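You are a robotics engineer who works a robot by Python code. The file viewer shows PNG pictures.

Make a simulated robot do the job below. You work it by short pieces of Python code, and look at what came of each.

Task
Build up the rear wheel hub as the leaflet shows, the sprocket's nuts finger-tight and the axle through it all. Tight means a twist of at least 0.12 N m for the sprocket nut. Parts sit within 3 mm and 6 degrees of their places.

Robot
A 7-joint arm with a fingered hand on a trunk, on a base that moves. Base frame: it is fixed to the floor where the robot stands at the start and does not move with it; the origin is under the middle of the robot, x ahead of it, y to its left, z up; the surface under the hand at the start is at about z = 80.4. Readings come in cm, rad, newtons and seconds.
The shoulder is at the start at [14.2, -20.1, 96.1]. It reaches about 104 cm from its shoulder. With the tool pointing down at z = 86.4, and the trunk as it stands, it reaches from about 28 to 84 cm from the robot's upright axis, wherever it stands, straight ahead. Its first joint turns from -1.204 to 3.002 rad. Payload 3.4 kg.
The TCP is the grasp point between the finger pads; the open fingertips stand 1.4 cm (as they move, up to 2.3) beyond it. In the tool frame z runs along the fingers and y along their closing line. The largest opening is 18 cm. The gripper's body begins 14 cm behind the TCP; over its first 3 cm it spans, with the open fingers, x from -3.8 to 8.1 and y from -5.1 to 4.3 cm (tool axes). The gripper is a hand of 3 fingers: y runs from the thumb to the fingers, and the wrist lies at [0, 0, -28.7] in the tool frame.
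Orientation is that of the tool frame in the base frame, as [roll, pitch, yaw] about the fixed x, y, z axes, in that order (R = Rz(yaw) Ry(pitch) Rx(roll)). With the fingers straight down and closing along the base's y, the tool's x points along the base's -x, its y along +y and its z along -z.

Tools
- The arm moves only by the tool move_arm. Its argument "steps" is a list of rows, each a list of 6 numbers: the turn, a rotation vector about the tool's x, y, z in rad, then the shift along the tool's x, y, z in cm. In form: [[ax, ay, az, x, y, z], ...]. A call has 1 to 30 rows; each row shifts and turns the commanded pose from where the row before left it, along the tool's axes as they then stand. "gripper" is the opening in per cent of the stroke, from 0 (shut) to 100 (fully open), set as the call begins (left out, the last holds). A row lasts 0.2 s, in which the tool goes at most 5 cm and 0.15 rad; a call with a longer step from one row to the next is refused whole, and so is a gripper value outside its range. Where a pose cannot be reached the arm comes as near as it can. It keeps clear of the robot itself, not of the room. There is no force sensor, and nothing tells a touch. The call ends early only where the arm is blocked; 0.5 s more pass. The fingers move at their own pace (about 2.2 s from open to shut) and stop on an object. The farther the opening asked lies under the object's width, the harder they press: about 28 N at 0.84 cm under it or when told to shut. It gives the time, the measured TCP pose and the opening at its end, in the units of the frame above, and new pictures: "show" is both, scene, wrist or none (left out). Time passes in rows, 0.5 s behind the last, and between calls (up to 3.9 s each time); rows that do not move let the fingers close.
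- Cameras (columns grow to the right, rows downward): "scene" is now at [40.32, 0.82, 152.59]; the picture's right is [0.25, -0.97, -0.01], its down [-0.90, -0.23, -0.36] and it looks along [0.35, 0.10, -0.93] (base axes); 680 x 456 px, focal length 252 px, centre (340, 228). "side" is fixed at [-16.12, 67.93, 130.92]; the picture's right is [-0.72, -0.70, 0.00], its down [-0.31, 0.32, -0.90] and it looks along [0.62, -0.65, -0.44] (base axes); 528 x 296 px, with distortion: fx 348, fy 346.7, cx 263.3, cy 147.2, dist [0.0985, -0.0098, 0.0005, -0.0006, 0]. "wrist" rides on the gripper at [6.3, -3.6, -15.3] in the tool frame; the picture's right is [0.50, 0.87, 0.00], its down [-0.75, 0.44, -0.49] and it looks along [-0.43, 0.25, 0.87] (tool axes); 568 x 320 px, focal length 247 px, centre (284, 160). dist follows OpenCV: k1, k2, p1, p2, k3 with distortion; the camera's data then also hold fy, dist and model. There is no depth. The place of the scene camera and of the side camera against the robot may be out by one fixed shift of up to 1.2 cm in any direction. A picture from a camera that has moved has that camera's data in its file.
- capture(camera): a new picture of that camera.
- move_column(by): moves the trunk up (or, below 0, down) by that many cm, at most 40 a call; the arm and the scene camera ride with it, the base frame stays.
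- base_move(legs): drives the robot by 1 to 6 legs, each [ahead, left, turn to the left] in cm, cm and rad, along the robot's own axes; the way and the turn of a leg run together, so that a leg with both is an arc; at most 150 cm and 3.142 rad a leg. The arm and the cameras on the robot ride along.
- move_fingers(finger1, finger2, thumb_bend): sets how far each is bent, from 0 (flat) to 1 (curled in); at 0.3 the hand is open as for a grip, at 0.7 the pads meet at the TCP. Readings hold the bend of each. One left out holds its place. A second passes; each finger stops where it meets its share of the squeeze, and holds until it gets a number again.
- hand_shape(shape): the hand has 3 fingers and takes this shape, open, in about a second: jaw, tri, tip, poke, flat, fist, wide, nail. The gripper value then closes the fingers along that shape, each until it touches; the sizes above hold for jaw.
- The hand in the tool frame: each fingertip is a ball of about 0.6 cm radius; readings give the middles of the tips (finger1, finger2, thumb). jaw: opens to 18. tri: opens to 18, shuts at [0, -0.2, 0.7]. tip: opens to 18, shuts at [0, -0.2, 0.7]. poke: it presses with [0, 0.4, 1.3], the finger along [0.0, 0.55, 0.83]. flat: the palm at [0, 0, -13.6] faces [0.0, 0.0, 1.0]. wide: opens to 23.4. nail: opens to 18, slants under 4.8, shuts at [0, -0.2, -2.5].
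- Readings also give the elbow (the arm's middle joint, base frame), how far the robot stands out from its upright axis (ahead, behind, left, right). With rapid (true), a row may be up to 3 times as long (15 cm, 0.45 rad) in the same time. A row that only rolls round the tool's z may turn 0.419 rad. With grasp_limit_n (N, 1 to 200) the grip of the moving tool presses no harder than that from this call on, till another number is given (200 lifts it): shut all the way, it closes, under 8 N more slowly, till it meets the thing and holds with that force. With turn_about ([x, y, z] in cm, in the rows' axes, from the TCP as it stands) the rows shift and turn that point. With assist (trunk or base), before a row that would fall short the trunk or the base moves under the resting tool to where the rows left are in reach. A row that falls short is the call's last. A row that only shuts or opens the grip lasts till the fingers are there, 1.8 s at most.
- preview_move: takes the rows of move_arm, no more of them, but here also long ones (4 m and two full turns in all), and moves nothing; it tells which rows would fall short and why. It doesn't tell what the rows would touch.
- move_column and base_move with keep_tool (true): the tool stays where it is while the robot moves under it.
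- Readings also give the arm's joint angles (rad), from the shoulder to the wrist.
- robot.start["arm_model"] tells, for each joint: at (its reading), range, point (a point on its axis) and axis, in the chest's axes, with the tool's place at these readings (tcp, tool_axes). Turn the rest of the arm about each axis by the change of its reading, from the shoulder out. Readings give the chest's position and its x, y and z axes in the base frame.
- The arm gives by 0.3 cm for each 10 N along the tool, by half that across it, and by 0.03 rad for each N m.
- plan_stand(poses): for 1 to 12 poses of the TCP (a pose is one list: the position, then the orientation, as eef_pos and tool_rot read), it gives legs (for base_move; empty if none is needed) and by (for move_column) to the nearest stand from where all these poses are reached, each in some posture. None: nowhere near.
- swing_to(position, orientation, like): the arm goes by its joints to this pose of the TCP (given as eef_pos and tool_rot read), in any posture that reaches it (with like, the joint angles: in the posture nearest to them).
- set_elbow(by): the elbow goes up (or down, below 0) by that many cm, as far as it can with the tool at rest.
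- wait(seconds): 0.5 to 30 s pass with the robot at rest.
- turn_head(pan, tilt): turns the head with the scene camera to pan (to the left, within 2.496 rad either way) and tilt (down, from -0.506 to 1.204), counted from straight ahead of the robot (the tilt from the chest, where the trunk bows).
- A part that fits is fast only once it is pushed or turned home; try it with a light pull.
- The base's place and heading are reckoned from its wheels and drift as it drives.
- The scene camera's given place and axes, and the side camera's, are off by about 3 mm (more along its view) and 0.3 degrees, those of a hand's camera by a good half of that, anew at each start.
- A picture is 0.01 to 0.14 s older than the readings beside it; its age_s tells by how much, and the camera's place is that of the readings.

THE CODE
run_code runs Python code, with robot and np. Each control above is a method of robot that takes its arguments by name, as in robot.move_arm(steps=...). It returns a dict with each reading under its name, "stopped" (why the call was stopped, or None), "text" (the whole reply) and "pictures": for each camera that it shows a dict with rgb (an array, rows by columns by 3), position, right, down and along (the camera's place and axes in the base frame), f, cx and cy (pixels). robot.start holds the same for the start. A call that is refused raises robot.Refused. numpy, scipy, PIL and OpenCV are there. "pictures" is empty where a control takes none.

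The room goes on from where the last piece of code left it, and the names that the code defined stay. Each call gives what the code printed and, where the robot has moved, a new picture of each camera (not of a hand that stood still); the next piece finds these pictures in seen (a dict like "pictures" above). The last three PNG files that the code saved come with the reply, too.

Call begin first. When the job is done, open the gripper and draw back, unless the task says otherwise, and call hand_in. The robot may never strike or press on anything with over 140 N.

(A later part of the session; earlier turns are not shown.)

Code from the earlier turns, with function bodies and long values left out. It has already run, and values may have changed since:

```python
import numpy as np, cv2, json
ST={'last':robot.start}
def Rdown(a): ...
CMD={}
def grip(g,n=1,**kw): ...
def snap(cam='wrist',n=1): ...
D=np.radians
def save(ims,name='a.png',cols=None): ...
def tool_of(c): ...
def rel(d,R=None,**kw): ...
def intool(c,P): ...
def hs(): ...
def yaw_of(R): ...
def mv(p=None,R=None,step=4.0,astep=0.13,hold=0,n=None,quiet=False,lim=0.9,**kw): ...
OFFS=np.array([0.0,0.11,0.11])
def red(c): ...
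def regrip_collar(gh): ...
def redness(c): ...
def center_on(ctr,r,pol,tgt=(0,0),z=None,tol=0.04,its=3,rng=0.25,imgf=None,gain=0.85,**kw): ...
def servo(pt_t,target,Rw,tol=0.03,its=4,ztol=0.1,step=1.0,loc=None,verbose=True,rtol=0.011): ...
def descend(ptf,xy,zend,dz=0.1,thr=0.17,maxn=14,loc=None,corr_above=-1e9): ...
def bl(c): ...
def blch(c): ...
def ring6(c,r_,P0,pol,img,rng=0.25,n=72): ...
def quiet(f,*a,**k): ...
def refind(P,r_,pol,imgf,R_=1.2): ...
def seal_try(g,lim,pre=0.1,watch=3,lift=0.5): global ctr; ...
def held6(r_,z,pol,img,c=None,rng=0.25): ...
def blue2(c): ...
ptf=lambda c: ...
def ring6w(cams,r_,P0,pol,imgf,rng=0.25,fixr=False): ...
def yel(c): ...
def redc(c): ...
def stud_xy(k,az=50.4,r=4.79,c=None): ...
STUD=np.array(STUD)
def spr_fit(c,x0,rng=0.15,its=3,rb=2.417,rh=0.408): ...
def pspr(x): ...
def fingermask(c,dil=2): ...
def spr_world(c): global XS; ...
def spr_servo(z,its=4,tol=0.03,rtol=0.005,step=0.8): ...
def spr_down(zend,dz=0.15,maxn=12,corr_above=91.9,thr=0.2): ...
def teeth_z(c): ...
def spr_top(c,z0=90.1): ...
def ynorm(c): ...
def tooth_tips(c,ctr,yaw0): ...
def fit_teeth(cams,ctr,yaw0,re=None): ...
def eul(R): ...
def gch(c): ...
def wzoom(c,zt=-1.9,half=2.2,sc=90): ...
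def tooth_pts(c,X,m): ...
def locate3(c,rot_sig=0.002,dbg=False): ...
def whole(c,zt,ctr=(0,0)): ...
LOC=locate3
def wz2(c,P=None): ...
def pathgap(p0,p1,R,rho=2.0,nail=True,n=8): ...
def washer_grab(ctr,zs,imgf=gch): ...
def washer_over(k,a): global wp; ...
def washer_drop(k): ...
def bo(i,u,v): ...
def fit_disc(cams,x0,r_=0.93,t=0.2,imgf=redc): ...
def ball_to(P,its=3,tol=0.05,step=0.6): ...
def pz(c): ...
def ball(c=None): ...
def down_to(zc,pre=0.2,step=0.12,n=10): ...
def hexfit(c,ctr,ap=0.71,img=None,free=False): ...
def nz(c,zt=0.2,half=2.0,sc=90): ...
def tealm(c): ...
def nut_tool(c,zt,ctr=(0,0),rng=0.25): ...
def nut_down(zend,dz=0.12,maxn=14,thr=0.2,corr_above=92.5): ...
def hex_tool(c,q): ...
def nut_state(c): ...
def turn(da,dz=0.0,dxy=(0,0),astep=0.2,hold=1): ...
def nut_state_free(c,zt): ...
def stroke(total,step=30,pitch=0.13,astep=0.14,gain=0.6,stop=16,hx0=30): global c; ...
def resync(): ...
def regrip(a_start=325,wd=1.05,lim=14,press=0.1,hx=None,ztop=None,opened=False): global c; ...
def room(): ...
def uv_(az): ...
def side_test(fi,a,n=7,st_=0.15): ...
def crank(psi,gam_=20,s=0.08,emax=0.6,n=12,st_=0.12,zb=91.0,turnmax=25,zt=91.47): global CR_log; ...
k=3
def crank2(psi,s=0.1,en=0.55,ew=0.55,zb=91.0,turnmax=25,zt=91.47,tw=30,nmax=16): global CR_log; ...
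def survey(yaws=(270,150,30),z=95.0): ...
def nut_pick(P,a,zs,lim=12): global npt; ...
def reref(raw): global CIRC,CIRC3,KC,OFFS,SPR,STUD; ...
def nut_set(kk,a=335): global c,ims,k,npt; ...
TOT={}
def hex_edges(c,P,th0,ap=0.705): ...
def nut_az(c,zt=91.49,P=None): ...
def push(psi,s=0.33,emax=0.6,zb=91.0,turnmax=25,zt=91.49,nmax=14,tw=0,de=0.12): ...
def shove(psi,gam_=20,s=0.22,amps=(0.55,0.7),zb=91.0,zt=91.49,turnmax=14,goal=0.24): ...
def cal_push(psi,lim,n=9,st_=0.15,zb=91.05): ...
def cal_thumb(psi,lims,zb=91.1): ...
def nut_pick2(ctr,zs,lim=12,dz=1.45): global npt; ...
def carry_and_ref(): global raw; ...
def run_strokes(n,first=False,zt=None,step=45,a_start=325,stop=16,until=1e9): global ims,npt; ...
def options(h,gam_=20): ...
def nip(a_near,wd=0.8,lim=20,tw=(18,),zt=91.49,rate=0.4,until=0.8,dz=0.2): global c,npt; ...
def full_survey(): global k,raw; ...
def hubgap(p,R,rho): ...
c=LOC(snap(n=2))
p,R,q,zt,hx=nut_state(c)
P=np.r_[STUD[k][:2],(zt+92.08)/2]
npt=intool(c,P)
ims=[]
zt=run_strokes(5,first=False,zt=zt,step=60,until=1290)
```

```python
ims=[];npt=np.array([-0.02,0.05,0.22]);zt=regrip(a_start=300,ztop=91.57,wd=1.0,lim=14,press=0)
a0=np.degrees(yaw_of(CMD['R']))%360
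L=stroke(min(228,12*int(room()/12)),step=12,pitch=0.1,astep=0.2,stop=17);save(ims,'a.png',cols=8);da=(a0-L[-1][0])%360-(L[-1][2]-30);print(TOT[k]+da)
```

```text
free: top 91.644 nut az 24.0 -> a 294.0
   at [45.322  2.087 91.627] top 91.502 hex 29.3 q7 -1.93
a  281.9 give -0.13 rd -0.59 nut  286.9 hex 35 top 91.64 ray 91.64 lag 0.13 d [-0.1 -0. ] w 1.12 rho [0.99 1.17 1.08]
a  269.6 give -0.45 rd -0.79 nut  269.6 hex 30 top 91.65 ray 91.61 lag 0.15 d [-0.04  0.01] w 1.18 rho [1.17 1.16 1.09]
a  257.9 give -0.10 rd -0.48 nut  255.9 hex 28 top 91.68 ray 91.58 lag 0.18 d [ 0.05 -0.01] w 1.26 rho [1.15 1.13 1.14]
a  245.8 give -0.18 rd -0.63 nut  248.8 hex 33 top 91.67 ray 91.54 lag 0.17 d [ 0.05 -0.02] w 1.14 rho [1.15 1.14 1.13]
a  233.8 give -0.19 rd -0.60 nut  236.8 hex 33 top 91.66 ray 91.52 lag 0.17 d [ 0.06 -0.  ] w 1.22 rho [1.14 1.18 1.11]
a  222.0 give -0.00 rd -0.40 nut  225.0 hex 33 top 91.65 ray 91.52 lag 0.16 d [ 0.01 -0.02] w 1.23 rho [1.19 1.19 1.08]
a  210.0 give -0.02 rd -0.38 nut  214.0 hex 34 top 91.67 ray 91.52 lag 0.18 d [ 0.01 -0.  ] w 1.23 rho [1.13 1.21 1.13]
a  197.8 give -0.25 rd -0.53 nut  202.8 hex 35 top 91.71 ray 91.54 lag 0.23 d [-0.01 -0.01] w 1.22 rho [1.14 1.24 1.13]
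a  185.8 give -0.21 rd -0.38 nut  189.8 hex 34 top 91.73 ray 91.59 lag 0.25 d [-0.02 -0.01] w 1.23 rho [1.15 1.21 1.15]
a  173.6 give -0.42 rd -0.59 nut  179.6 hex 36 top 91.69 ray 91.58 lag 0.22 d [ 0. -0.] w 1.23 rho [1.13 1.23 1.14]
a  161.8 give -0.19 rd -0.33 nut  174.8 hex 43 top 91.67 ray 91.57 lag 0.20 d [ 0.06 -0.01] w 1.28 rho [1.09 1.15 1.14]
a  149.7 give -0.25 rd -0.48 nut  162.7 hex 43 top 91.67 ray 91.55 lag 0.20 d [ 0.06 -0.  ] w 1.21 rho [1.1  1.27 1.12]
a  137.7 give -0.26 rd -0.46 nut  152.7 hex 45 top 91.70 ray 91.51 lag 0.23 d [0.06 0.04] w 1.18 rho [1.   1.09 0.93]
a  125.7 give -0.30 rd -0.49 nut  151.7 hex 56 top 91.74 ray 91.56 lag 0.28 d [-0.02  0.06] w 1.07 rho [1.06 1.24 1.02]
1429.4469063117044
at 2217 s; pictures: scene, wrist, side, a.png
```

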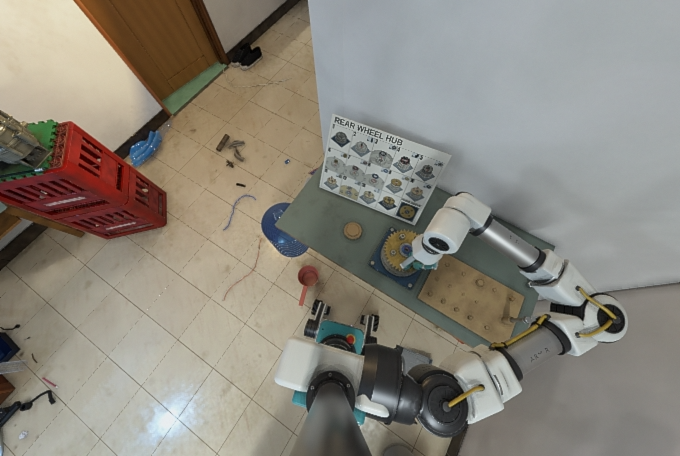

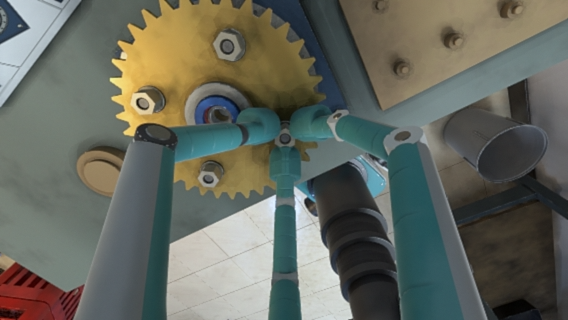

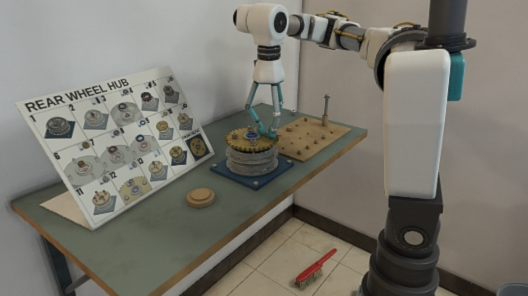

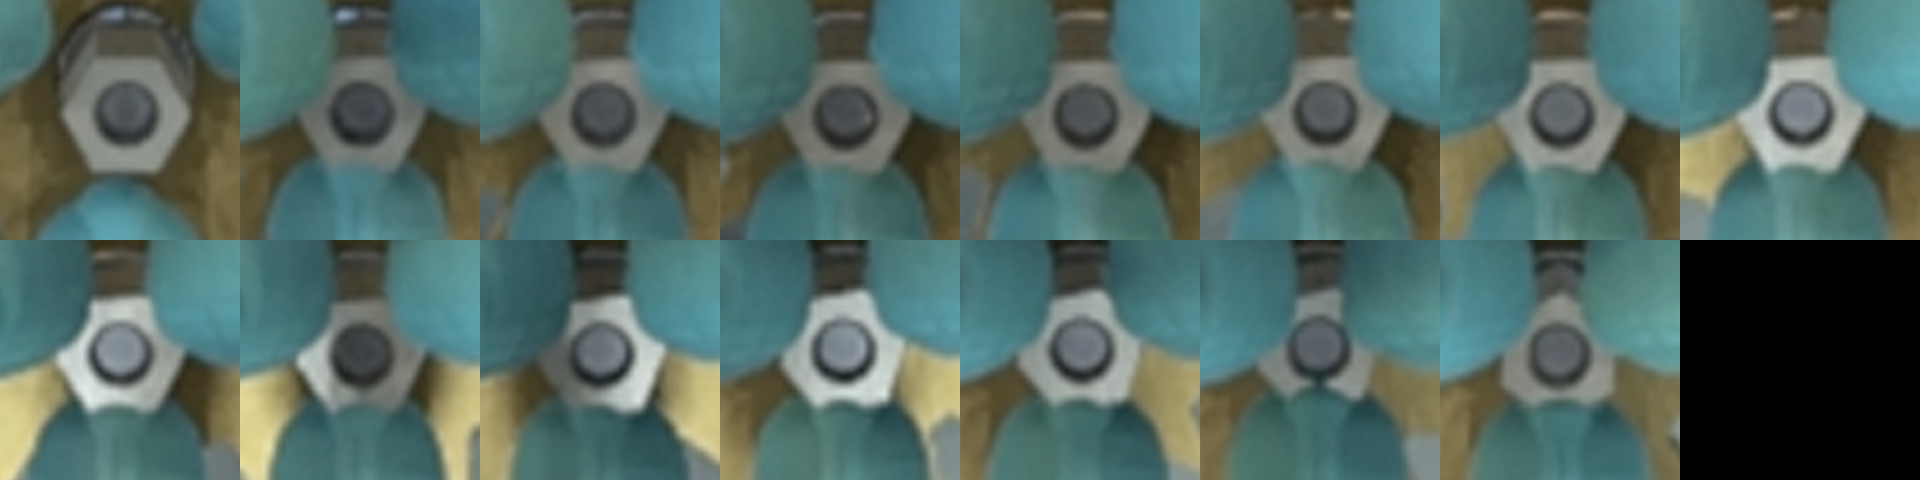

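```python
grip(2.4/18*100,2);rel([0,0,0.25],hold=1);resync()
h=nip(150,tw=(18,24,24,24));print(h)
```

```text
nut 1.9
twist 18 z 91.71 rho [0.91 0.85 0.7 ] az [-17. -18.   2.] w 1.23 shift [-0.08  0.04  0.02] wind-up 0.11 | gain -0.8 total -0.8 az 2.7
twist 24 z 91.72 rho [1.01 0.98 0.96] az [-10. -14.   2.] w 1.21 shift [-0.02  0.09 -0.06] wind-up 0.10 | gain 7.1 total 6.3 az 55.6
twist 24 z 91.79 rho [0.92 0.84 0.91] az [-25. -23.   1.] w 1.09 shift [-0.01  0.08 -0.08] wind-up -0.05 | gain 1.1 total 7.4 az 54.5
twist 24 z 91.71 rho [0.96 0.8  0.63] az [-20. -24.  -6.] w 1.27 shift [-0.08  0.1  -0.06] wind-up -0.04 | gain -0.2 total 7.2 az 54.7
54.663653516075115
at 2248 s; pictures: scene, wrist, side, a.png
```

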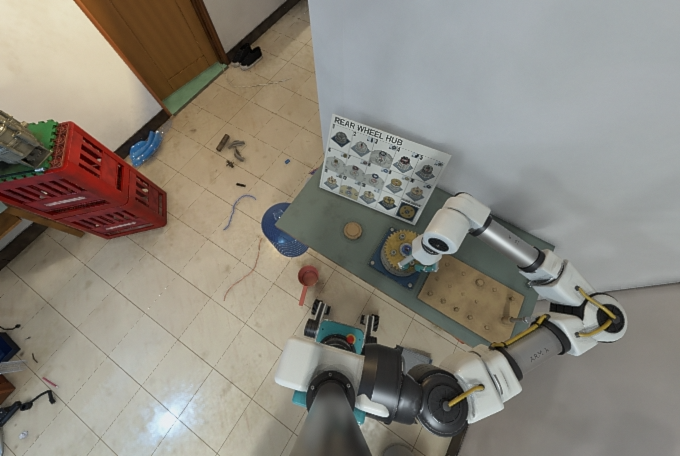

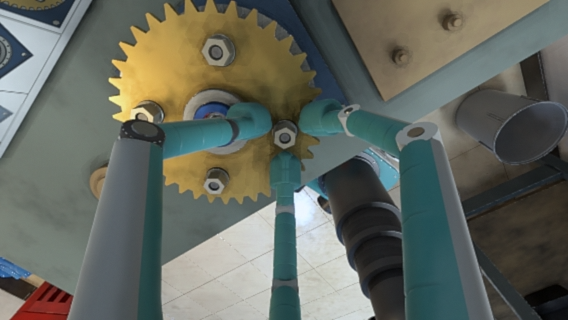

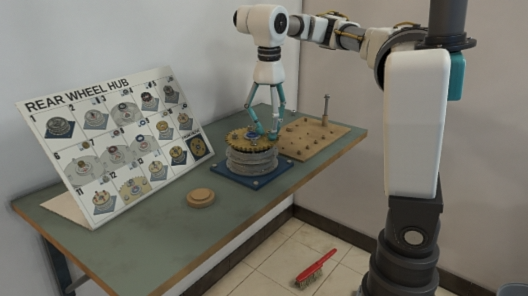

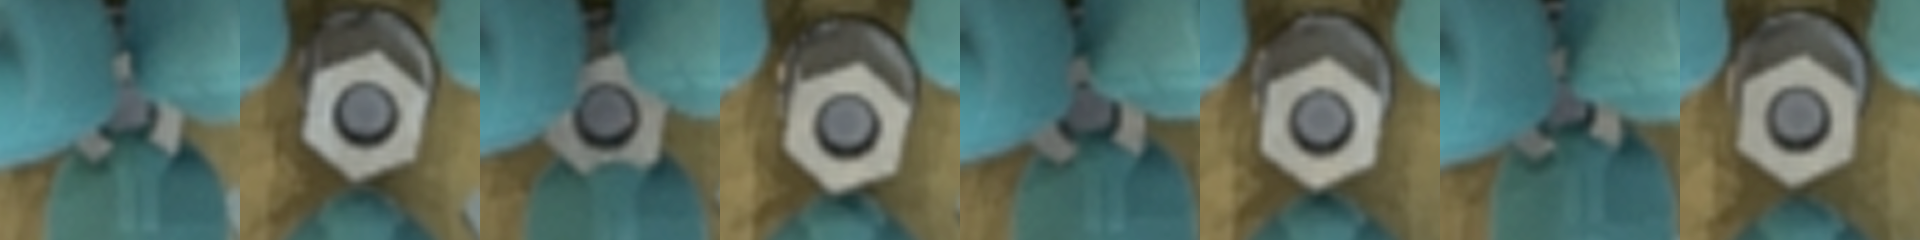

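```python
resync();rel([0,0,93.5-CMD['p'][2]],step=1);grip(4/18*100,2,grasp_limit_n=60);options(54.7);hs()
```

```text
psi 54.7 a 75 fingers clear 1.91 thumb-boss 0.86 force radial 0.91 ccw 0.40
psi 114.7 a 135 fingers clear 2.53 thumb-boss 1.85 force radial 0.11 ccw 0.99
psi 174.7 a 195 fingers clear 2.53 thumb-boss 3.29 force radial -0.81 ccw 0.59
psi 234.7 a 255 fingers clear 0.33 thumb-boss 3.87 force radial -0.91 ccw -0.40
psi 294.7 a 315 fingers clear -0.94 thumb-boss 3.25 force radial -0.11 ccw -0.99
psi 354.7 a 15 fingers clear -1.88 thumb-boss 1.79 force radial 0.81 ccw -0.59
w 4.13 bend [0.61, 0.61, 0.61] tips [[2.27, 1.24, 0.73], [-2.28, 1.36, 0.71], [-0.05, -2.64, 0.66]]
at 2250 s; pictures: scene, wrist, side
```

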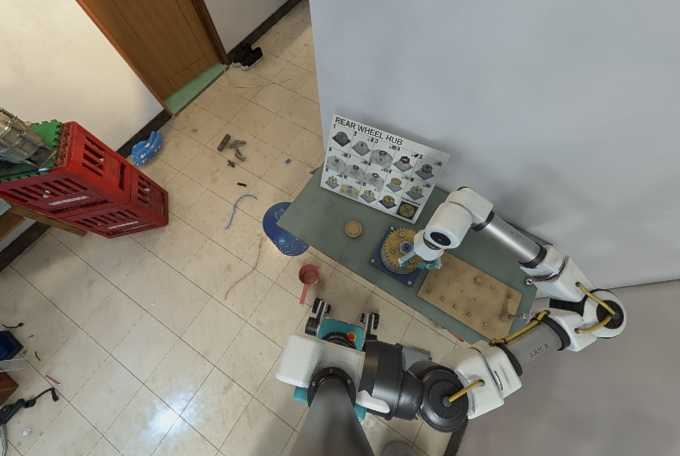

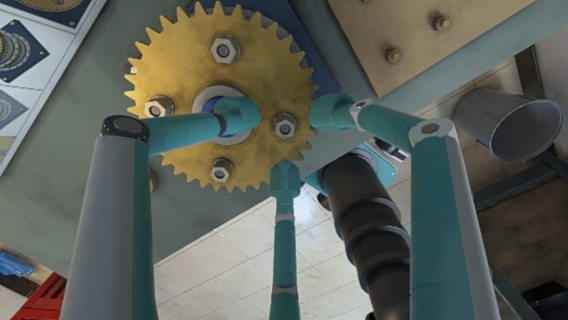

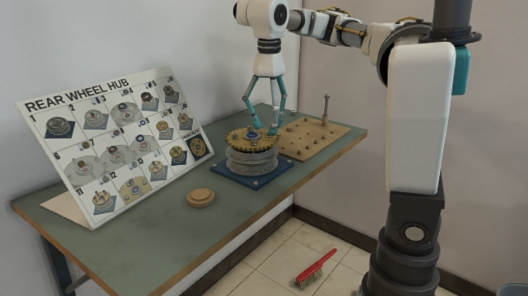

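```python
r_=shove(174.7,gam_=20,s=0.18,amps=(0.45,0.55,0.65),goal=0.2);print(r_)
```

```text
nut 54.8 q7 -0.229
give n 0.33 w 0.07 z -0.05 ball n 1.01 s 0.23 z 0.05 nut loaded -1.0 free -2.5 twist 0.081 thumb y -2.63
give n 0.43 w 0.08 z 0.01 ball n 1.02 s 0.26 z -0.03 nut loaded -2.3 free -2.8 twist 0.109 thumb y -2.63
give n -0.00 w -0.07 z -0.12 ball n 0.53 s 0.70 z 0.12 nut loaded -5.1 free -4.5 twist -0.033 thumb y -2.91
(np.float64(50.37951979075262), np.float64(0.10898640059100796))
at 2270 s; pictures: scene, wrist, side, a.png
```

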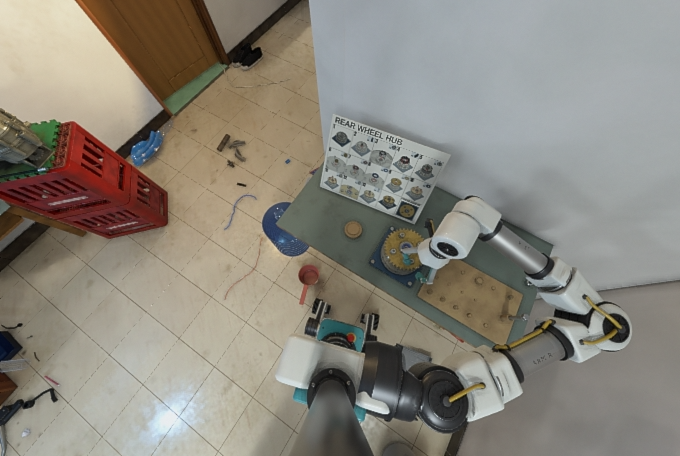

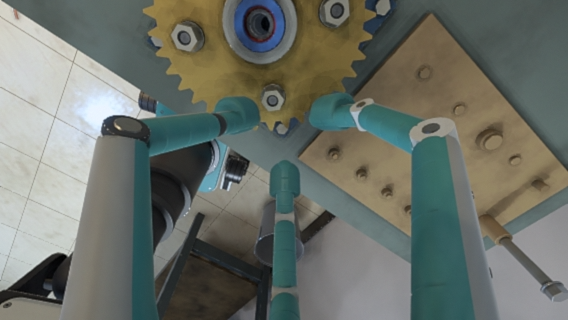

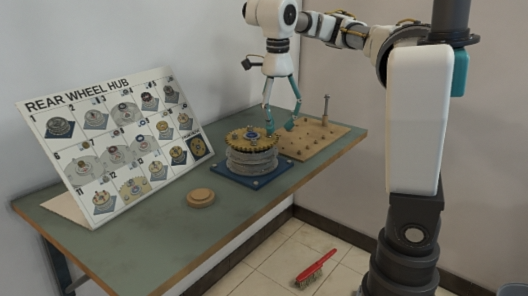

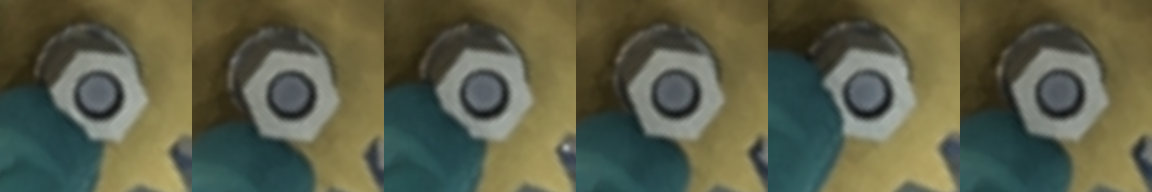

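```python
grip(2.4/18*100,2,grasp_limit_n=20);V=full_survey();k=2
h=nip(270,tw=(24,24,30,24),lim=17,dz=0.16);print(h)
```

```text
n 57 1 [] med 0.57 [ 0.012  0.084 -0.006] [-0.5  0.1  2.6]
n 49 2 [] med 0.45 [-0.053  0.18  -0.08 ] [1.5 1.  2. ]
n 57 3 [] med 0.73 [ 0.064  0.161 -0.004] [-0.6 -0.7  2.8]
[48.424  5.812 90.029] tilt [0.14 0.04] yaw 7.56 re 7.186 [31, 29, 30] 0.21
[48.428  5.779 91.05   1.591] n [72, 72, 72] med 0.032
OFFS [ 0.005  0.141 -0.025] dyaw 1.87 shift [0.111 0.052] sprocket [0.113 0.035]
0 [51.372  9.559 91.514  0.416] [ 0.   -0.02] az [39.  39.9 38.8] rel. to sprocket 31.5
1 [44.667  8.709 91.537  0.418] [ 0.02 -0.01] az [30.3 30.1 30.7] rel. to sprocket 22.8
2 [45.514  2.013 91.536  0.417] [0.01 0.01] az [50.3 51.8 51. ] rel. to sprocket 43.4
3 [52.219  2.85  91.528  0.418] [-0.  0.] az [25.5 25.6 25.8] rel. to sprocket 18.0
nut 50.8
twist 24 z 91.65 rho [0.9  0.8  0.82] az [-18. -21.  -1.] w 1.04 shift [-0.02  0.01  0.01] wind-up 0.46 | gain 1.0 total 1.0 az 49.8
twist 24 z 91.64 rho [0.92 0.82 0.82] az [-25. -27.  -1.] w 1.2 shift [-0.11 -0.04  0.  ] wind-up 0.18 | gain 0.8 total 1.7 az 49.1
twist 30 z 91.70 rho [1.14 1.13 0.94] az [-21. -27.   4.] w 1.52 shift [-0.08 -0.01 -0.05] wind-up 0.16 | gain 0.5 total 2.3 az 48.6
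twist 24 z 91.63 rho [1.13 1.1  0.92] az [-19. -18.   2.] w 0.97 shift [-0.05 -0.02  0.06] wind-up 0.22 | gain 0.3 total 2.6 az 48.2
48.24682464724998
at 2323 s; pictures: scene, wrist, side, b.png, a.png
```

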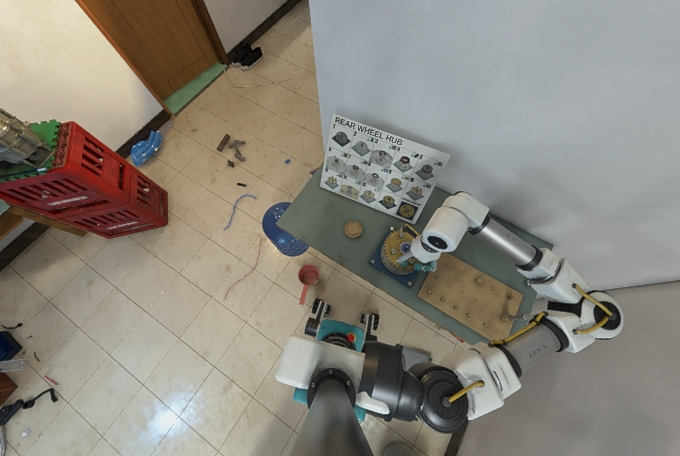

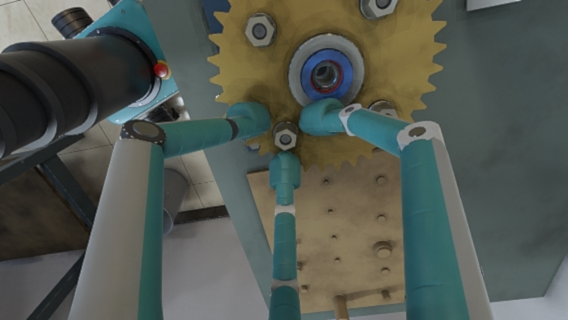

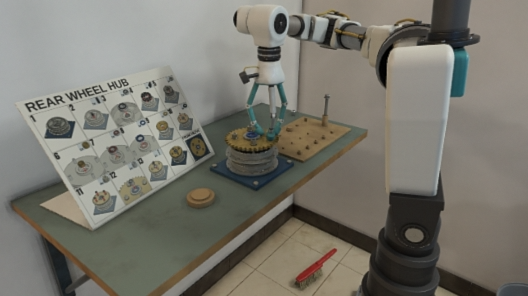

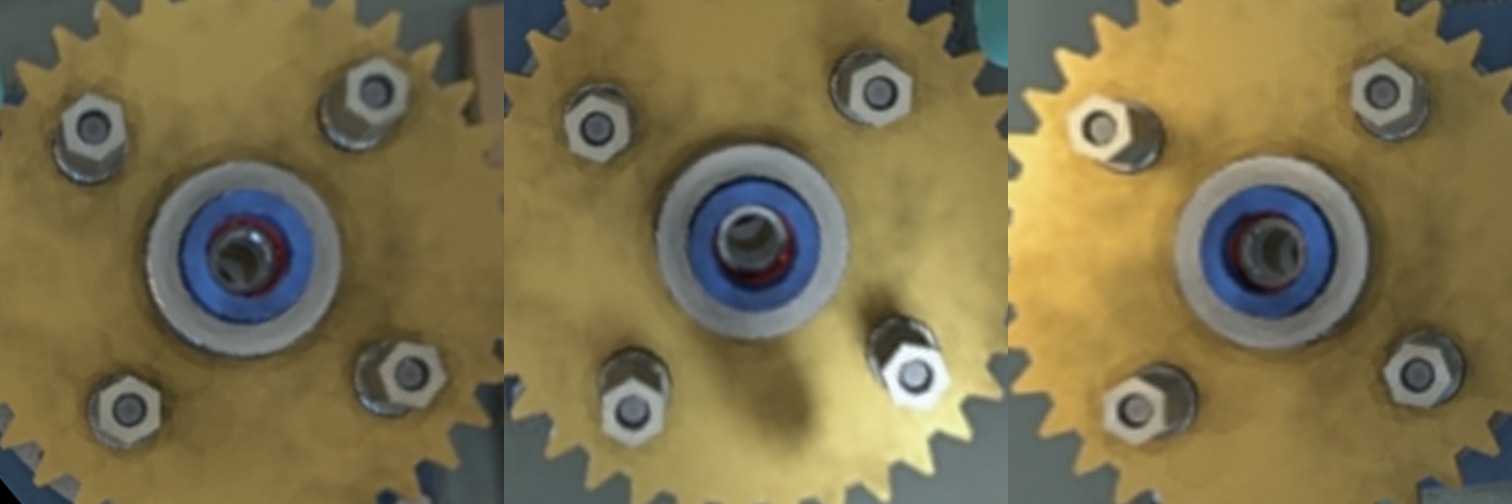

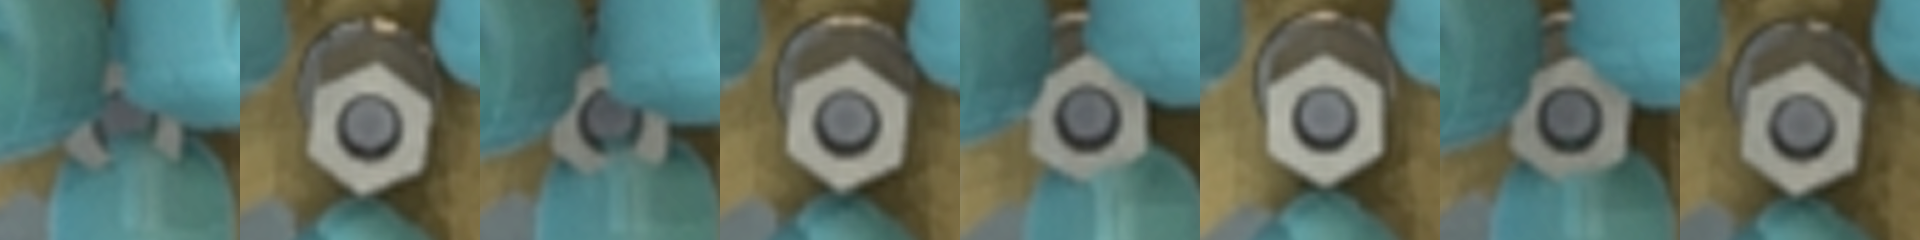

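```python
resync();rel([0,0,93.5-CMD['p'][2]],step=1);grip(4/18*100,2,grasp_limit_n=60);options(48.2,20);options(48.2,12)
```

```text
psi 48.2 a 68 fingers clear 1.38 thumb-boss 0.88 force radial 0.96 ccw 0.28
psi 108.2 a 128 fingers clear 2.53 thumb-boss 1.66 force radial 0.24 ccw 0.97
psi 168.2 a 188 fingers clear 2.53 thumb-boss 3.14 force radial -0.72 ccw 0.69
psi 228.2 a 248 fingers clear 0.86 thumb-boss 3.86 force radial -0.96 ccw -0.28
psi 288.2 a 308 fingers clear -1.07 thumb-boss 3.39 force radial -0.24 ccw -0.97
psi 348.2 a 8 fingers clear -2.22 thumb-boss 1.99 force radial 0.72 ccw -0.69
psi 48.2 a 60 fingers clear 0.90 thumb-boss 0.87 force radial 0.99 ccw 0.14
psi 108.2 a 120 fingers clear 2.65 thumb-boss 1.59 force radial 0.37 ccw 0.93
psi 168.2 a 180 fingers clear 2.65 thumb-boss 3.11 force radial -0.62 ccw 0.79
psi 228.2 a 240 fingers clear 1.54 thumb-boss 3.88 force radial -0.99 ccw -0.14
psi 288.2 a 300 fingers clear -1.43 thumb-boss 3.44 force radial -0.37 ccw -0.93
psi 348.2 a 0 fingers clear -1.92 thumb-boss 2.05 force radial 0.62 ccw -0.79
at 2325 s; pictures: scene, wrist, side
```

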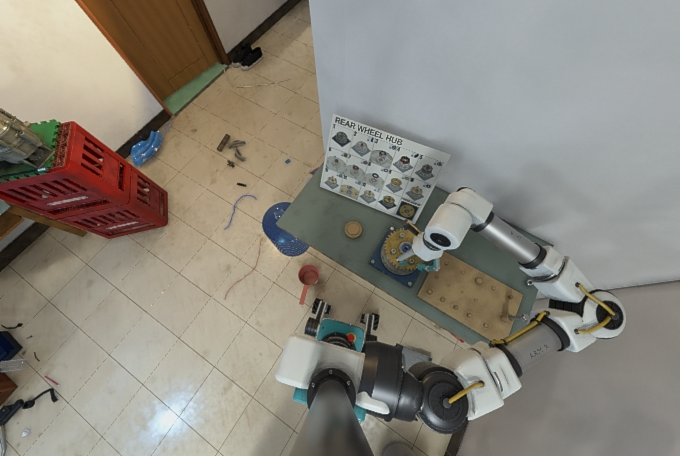

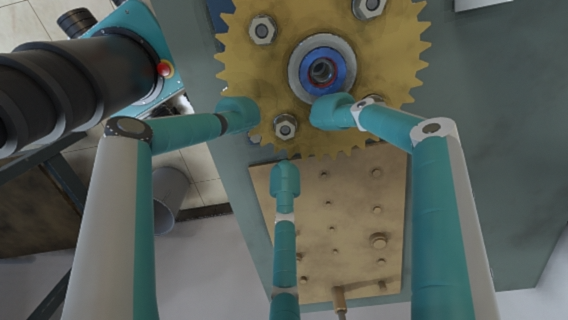

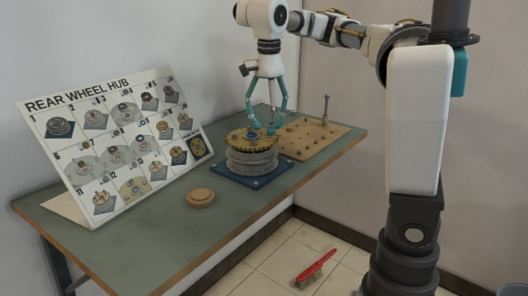

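```python
r_=shove(48.2,gam_=20,s=0.17,amps=(0.55,0.65,0.72),goal=0.17);print(r_)
```

```text
Traceback (most recent call last):
  File "code237", line 1, in <module>
    r_=shove(48.2,gam_=20,s=0.17,amps=(0.55,0.65,0.72),goal=0.17);print(r_)
  File "code200", line 7, in shove
    q=B+Rw@(np.array(t)-t0);cb=np.linalg.norm(q[:2]-KC)-2.42;cs=np.linalg.norm(STUD[:,:2]-q[:2],axis=1).min();assert cb>1.3 and cs>2.3,(cb,cs)
                                                                                                                     ^^^^^^^^^^^^^^^^^
AssertionError: (np.float64(2.364952726792798), np.float64(2.263020815583154))
at 2325 s; pictures: none, as the robot has not moved
```

```python
r_=shove(48.2,gam_=22,s=0.16,amps=(0.55,0.65,0.72),goal=0.17);print(r_)
```

```text
nut 48.4 q7 2.03
give n 0.42 w 0.13 z -0.05 ball n 1.08 s 0.34 z 0.09 nut loaded 0.3 free 0.3 twist 0.150 thumb y -2.72
give n 0.51 w 0.18 z 0.02 ball n 1.08 s 0.29 z -0.04 nut loaded 0.4 free -0.0 twist 0.179 thumb y -2.71
(np.float64(48.42337062021065), np.float64(0.1788795985141257))
at 2343 s; pictures: scene, wrist, side, a.png
```

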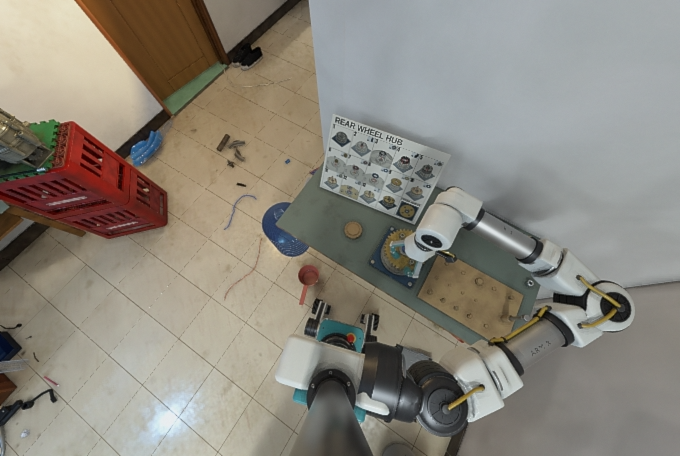

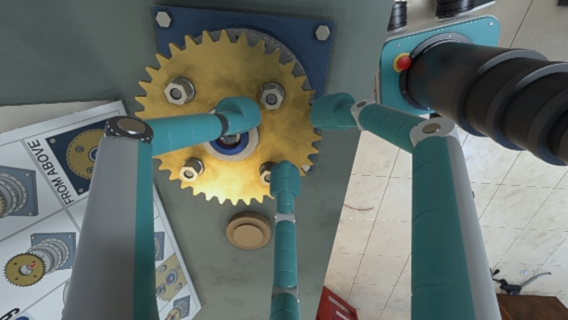

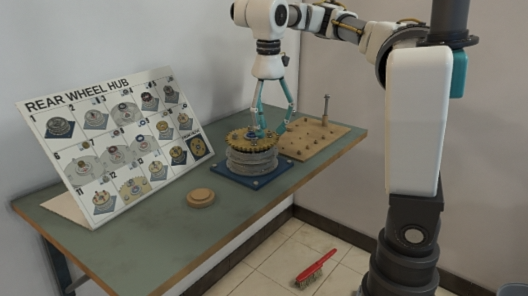

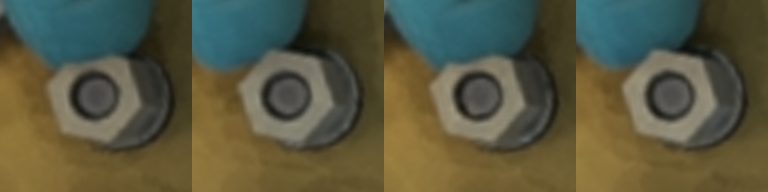

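```python
grip(2.4/18*100,2,grasp_limit_n=20);V=full_survey()
k=3;h3=nip(200,tw=(24,24,24),lim=18,dz=0.17);print(h3)
resync();rel([0,0,93.6-CMD['p'][2]],step=1)
k=0;h0_=nip(200,tw=(24,24,24),lim=18,dz=0.17);print(h0_)
resync();rel([0,0,93.5-CMD['p'][2]],step=1);grip(4/18*100,2,grasp_limit_n=60);options(h0_,22)
```

```text
n 53 2 [] med 0.58 [-0.035  0.134  0.085] [-1.5 -0.2  2.9]
n 48 2 [] med 0.29 [-0.047  0.179  0.074] [ 0.4 -0.4  3.3]
n 59 1 [] med 0.62 [0.022 0.174 0.101] [ 1.1 -1.3  1.9]
[48.296  5.794 90.103] tilt [-0.08  0.29] yaw 6.91 re 7.186 [30, 29, 31] 0.22
[48.3    5.742 91.05   1.596] n [72, 72, 72] med 0.023
OFFS [-0.02   0.162  0.075] dyaw 1.22 shift [-0.017  0.015] sprocket [-0.015  0.016]
0 [51.284  9.495 91.515  0.415] [ 0.   -0.01] az [38.6 39.4 39.8] rel. to sprocket 32.5
1 [44.569  8.724 91.541  0.415] [0.01 0.  ] az [29.8 29.1 30.4] rel. to sprocket 22.9
2 [45.342  2.011 91.521  0.415] [0.01 0.01] az [48.8 47.2 47.9] rel. to sprocket 41.0
3 [52.059  2.777 91.53   0.417] [-0.    0.01] az [25.4 25.  25.2] rel. to sprocket 18.3
nut 24.4
twist 24 z 91.71 rho [1.13 1.07 0.98] az [ -8. -18.   1.] w 1.31 shift [-0.04  0.08 -0.04] wind-up 0.03 | gain 11.2 total 11.2 az 13.2
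twist 24 z 91.73 rho [1.07 0.76 0.93] az [-14.  -8.   4.] w 1.52 shift [-0.07 -0.08 -0.1 ] wind-up -0.05 | gain 9.2 total 20.5 az 4.0
twist 24 z 91.71 rho [1.08 0.96 0.99] az [-14. -16.  -1.] w 1.37 shift [-0.01 -0.04 -0.  ] wind-up 0.06 | gain 7.0 total 27.5 az 56.9
56.94273380500509
nut 39.3
twist 24 z 91.69 rho [1.19 1.16 1.02] az [-16. -22.   1.] w 1.36 shift [-0.01 -0.06 -0.03] wind-up -0.09 | gain 3.7 total 3.7 az 35.6
twist 24 z 91.61 rho [1.25 0.93 0.92] az [-19. -22.   4.] w 1.31 shift [-0.08  0.05  0.04] wind-up 0.07 | gain 0.6 total 4.3 az 35.0
twist 24 z 91.66 rho [1.17 0.98 0.84] az [-16. -17.   3.] w 1.39 shift [0.01 0.03 0.02] wind-up 0.05 | gain 2.0 total 6.3 az 33.1
33.05166963724533
psi 33.1 a 55 fingers clear 1.65 thumb-boss 3.80 force radial -1.00 ccw -0.06
psi 93.1 a 115 fingers clear -1.42 thumb-boss 3.61 force radial -0.45 ccw -0.90
psi 153.1 a 175 fingers clear -1.69 thumb-boss 2.36 force radial 0.55 ccw -0.83
psi 213.1 a 235 fingers clear 0.99 thumb-boss 1.01 force radial 1.00 ccw 0.06
psi 273.1 a 295 fingers clear 2.51 thumb-boss 1.34 force radial 0.45 ccw 0.90
psi 333.1 a 355 fingers clear 2.51 thumb-boss 2.83 force radial -0.55 ccw 0.83
at 2412 s; pictures: scene, wrist, side, b.png, a.png
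```

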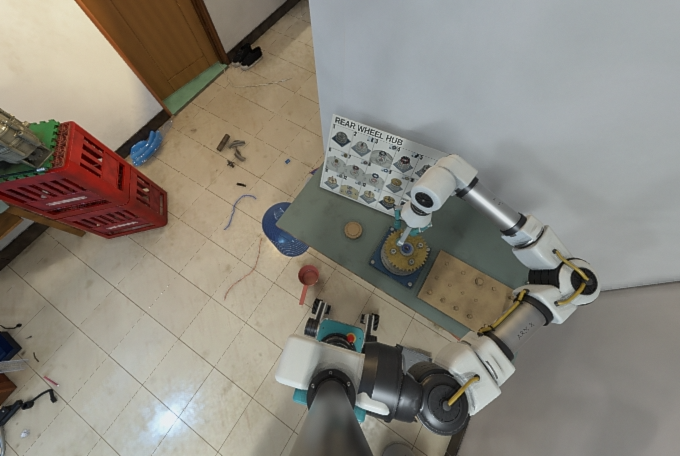

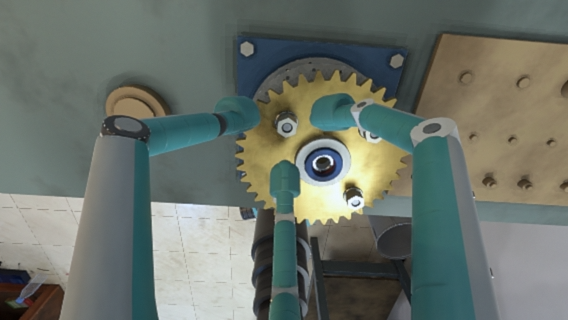

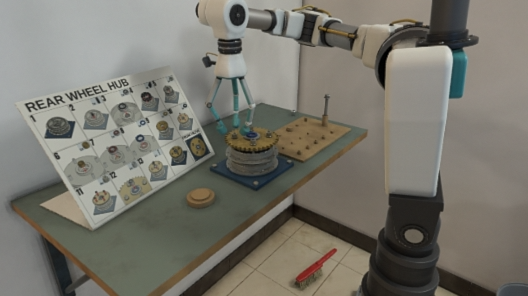

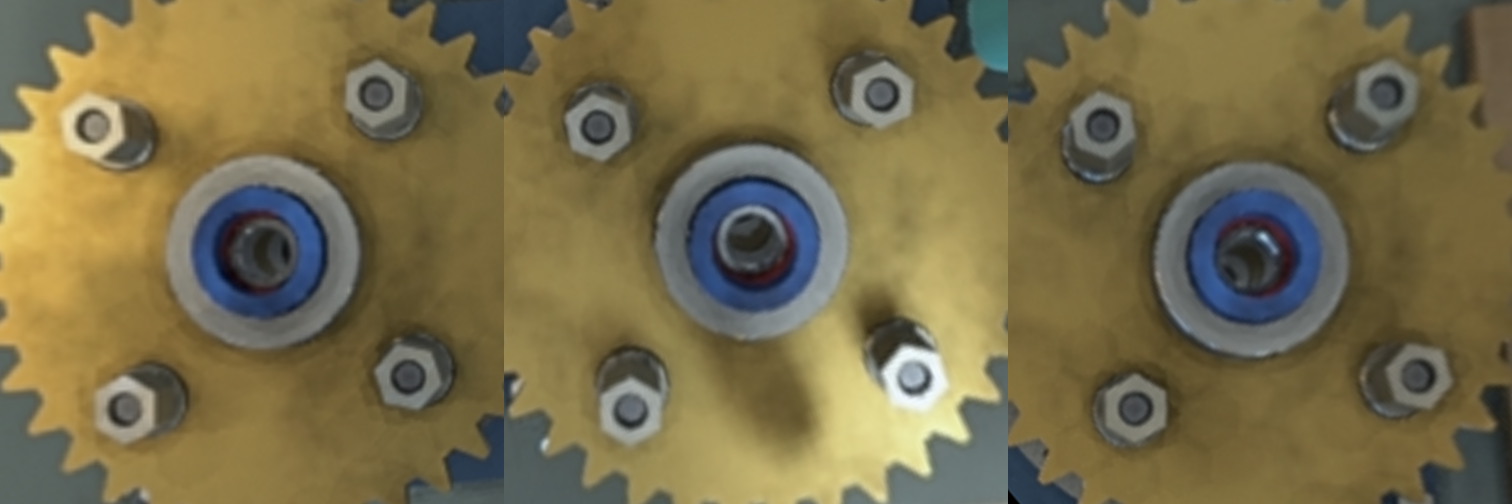

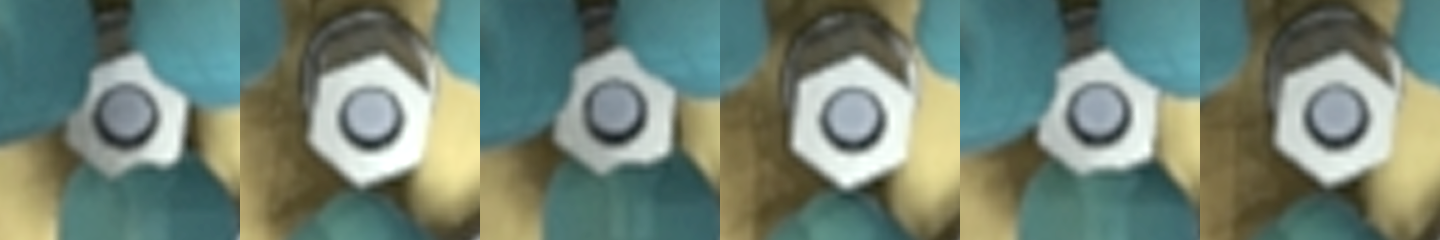

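```python
def nip2(a_near,trials,zt=91.51,rate=0.4):
    """trials: (pre, twist, limit, width, dz)"""
    global npt,c
    npt=np.array([-0.01,0.04,0.0]);resync();im=[]
    if np.linalg.norm(CMD['p'][:2]-STUD[k][:2])>0.5 or CMD['p'][2]>92.5:
        if CMD['p'][2]<93.3:rel([0,0,93.5-CMD['p'][2]],step=1)
        mv(np.r_[STUD[k][:2]-OFFS[:2],93.3],Rdown(D(a_near)),astep=0.15,quiet=True,hold=1);grip(2.4/18*100,2)
    c=LOC(snap(n=2));h0,_=nut_az(c,zt);h=h0;print('stud',k,'nut',round(h0,1));G=[]
    for pre,t_,lim,wd,dz in trials:
        a=a_near+((h-30-a_near+30)%60-30)+pre
        da=(a-np.degrees(yaw_of(CMD['R']))+180)%360-180
        if abs(da)>8:turn(da,0,astep=0.3,hold=0)
        c=servo(npt,np.r_[STUD[k][:2],zt+dz],Rdown(D(a)),tol=0.04,its=4,ztol=0.06,rtol=0.02,verbose=False);p,R=tool_of(c)
        grip(wd/18*100,3,grasp_limit_n=lim);t0=np.array(ST['last']['fingertips'])
        turn(-t_,0,astep=rate,hold=0);c=LOC(snap());t=np.array(ST['last']['fingertips']);p2,R2=tool_of(c);im.append(nz(c,0.15,1.5,80))
        grip(2.4/18*100,2);rel([0,0,0.15],hold=0);c=LOC(snap(n=2));hh,P=nut_az(c,zt);g=(hh-h+50)%60-50;h+=g;im.append(nz(c,0.3,1.5,80));G.append(-g)
        azf=lambda t:(np.degrees(np.arctan2(t[:,1],t[:,0]))%360-[30,150,270]).round(0)
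        print(f'pre {pre} tw {t_} lim {lim} z {p[2]:.2f} rho0 {np.hypot(t0[:,0],t0[:,1]).round(2)} az0 {azf(t0)} rho {np.hypot(t[:,0],t[:,1]).round(2)} az {azf(t)} shift {(R2.T@(p2-p)).round(2)} | gain {-g:.1f} total {h0-h:.1f} az {h%60:.1f}')
    save(im,'a.png',cols=min(8,len(im)));return h%60,G
grip(2.4/18*100,2,grasp_limit_n=20);k=3
nip2(200,[(0,24,18,0.8,0.15),(0,27,18,0.8,0.15),(0,30,18,0.8,0.15),(0,30,18,0.8,0.15)])
```

```text
stud 3 nut 56.6
pre 0 tw 24 lim 18 z 91.70 rho0 [1.02 1.07 0.95] az0 [ 0. -4. -1.] rho [1.12 0.99 0.95] az [-19. -22.  -1.] shift [-0.01  0.06  0.02] | gain 0.7 total 0.7 az 55.9
pre 0 tw 27 lim 18 z 91.63 rho0 [1.08 1.13 0.97] az0 [ 1.  1. -4.] rho [1.23 1.07 0.97] az [-21. -20.  -4.] shift [ 0.03 -0.01 -0.06] | gain 5.5 total 6.2 az 50.5
pre 0 tw 30 lim 18 z 91.63 rho0 [0.96 1.02 1.06] az0 [-3.  4. -1.] rho [1.21 1.09 1.06] az [-23. -24.  -1.] shift [-0.05 -0.04 -0.05] | gain 1.4 total 7.6 az 49.0
pre 0 tw 30 lim 18 z 91.65 rho0 [1.03 1.1  0.99] az0 [-3. -4.  2.] rho [1.11 1.05 0.99] az [-19. -27.   2.] shift [ 0.12  0.01 -0.04] | gain 0.5 total 8.1 az 48.5
at 2448 s; pictures: scene, wrist, side, a.png
```

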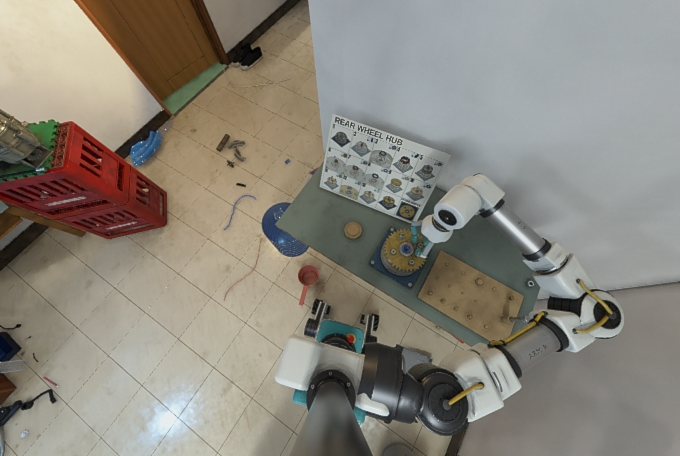

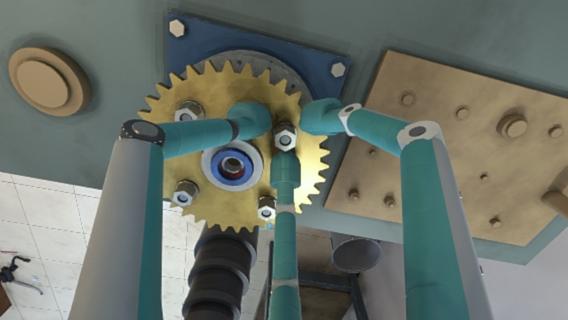

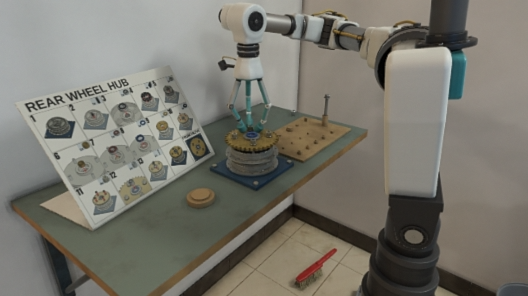

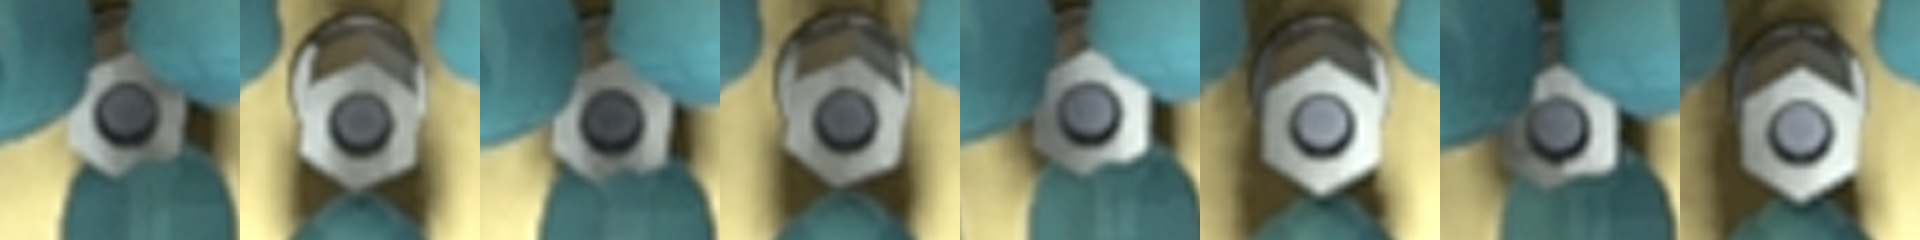

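```python
nip2(200,[(15,45,18,0.8,0.15),(15,45,18,0.8,0.15),(0,30,26,0.4,0.13),(15,48,24,0.5,0.13)])
```

```text
stud 3 nut 48.3
pre 15 tw 45 lim 18 z 91.69 rho0 [1.02 1.17 1.01] az0 [ 3.  5. -1.] rho [1.18 1.03 1.01] az [-24. -38.  -1.] shift [-0.07 -0.06 -0.05] | gain -0.9 total -0.9 az 49.2
pre 15 tw 45 lim 18 z 91.64 rho0 [1.15 1.07 0.92] az0 [2. 2. 2.] rho [1.28 0.99 0.86] az [-15.  -4.  -2.] shift [-0.05 -0.09 -0.14] | gain 0.6 total -0.3 az 48.6
pre 0 tw 30 lim 26 z 91.63 rho0 [1.   0.99 0.96] az0 [-3. -3.  1.] rho [1.2  0.99 0.92] az [-24. -31.   2.] shift [-0.1   0.02 -0.09] | gain 1.3 total 1.0 az 47.3
pre 15 tw 48 lim 24 z 91.67 rho0 [0.67 0.87 0.64] az0 [11. 11.  3.] rho [0.91 0.88 0.73] az [-14. -24.   4.] shift [-0.    0.02 -0.06] | gain 9.8 total 10.8 az 37.5
at 2480 s; pictures: scene, wrist, side, a.png
```

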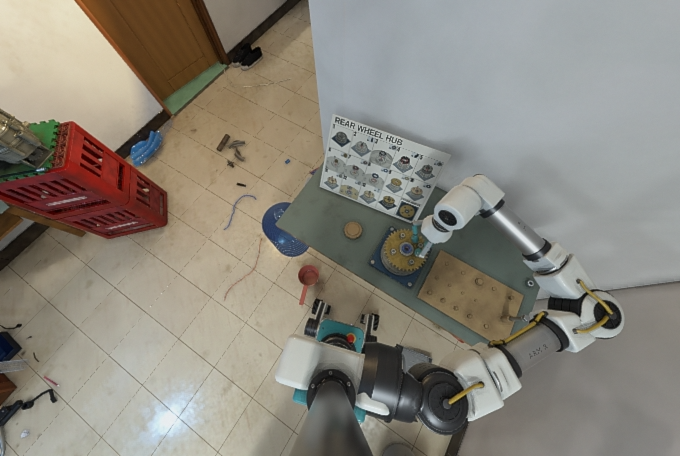

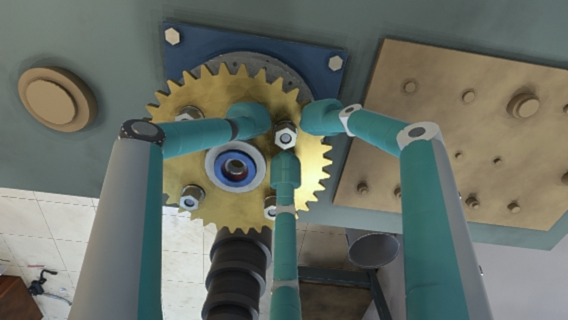

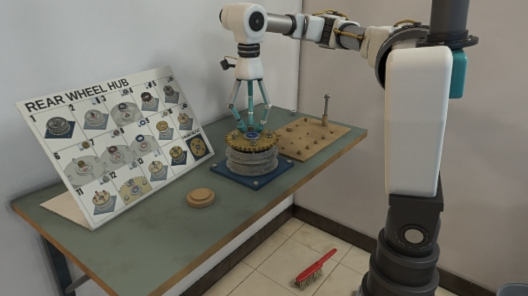

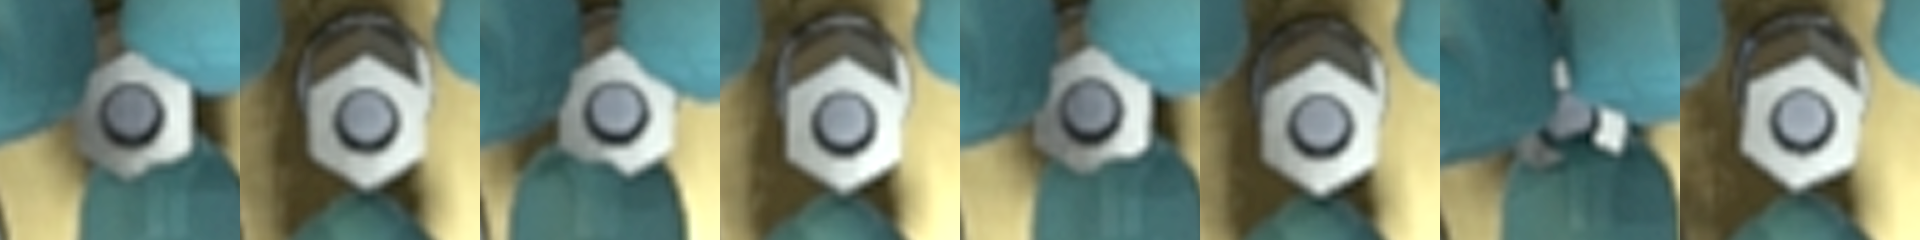

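```python
nip2(200,[(15,48,24,0.5,0.13),(15,48,30,0.0,0.13),(10,45,30,0.0,0.08),(15,48,24,0.5,0.2)])
```

```text
stud 3 nut 37.4
pre 15 tw 48 lim 24 z 91.65 rho0 [1.08 1.03 0.99] az0 [ 9. -0. -3.] rho [1.1  1.13 0.73] az [-20. -28.   1.] shift [ 0.02 -0.02 -0.09] | gain 10.8 total 10.8 az 26.6
pre 15 tw 48 lim 30 z 91.65 rho0 [0.97 1.1  0.75] az0 [-2.  3.  2.] rho [1.12 1.24 0.34] az [252. -85.  -2.] shift [-0.34 -0.19  0.09] | gain -1.2 total 9.6 az 27.9
pre 10 tw 45 lim 30 z 91.64 rho0 [0.81 0.97 0.79] az0 [6. 2. 1.] rho [1.13 1.02 0.93] az [-28. -56.   1.] shift [-0.22  0.07 -0.12] | gain 1.0 total 10.5 az 26.9
pre 15 tw 48 lim 24 z 91.67 rho0 [1.02 1.16 1.03] az0 [8. 4. 2.] rho [1.05 1.2  0.9 ] az [-29. -32.   4.] shift [ 0.04 -0.04 -0.05] | gain -1.6 total 9.0 az 28.5
at 2510 s; pictures: scene, wrist, side, a.png
```

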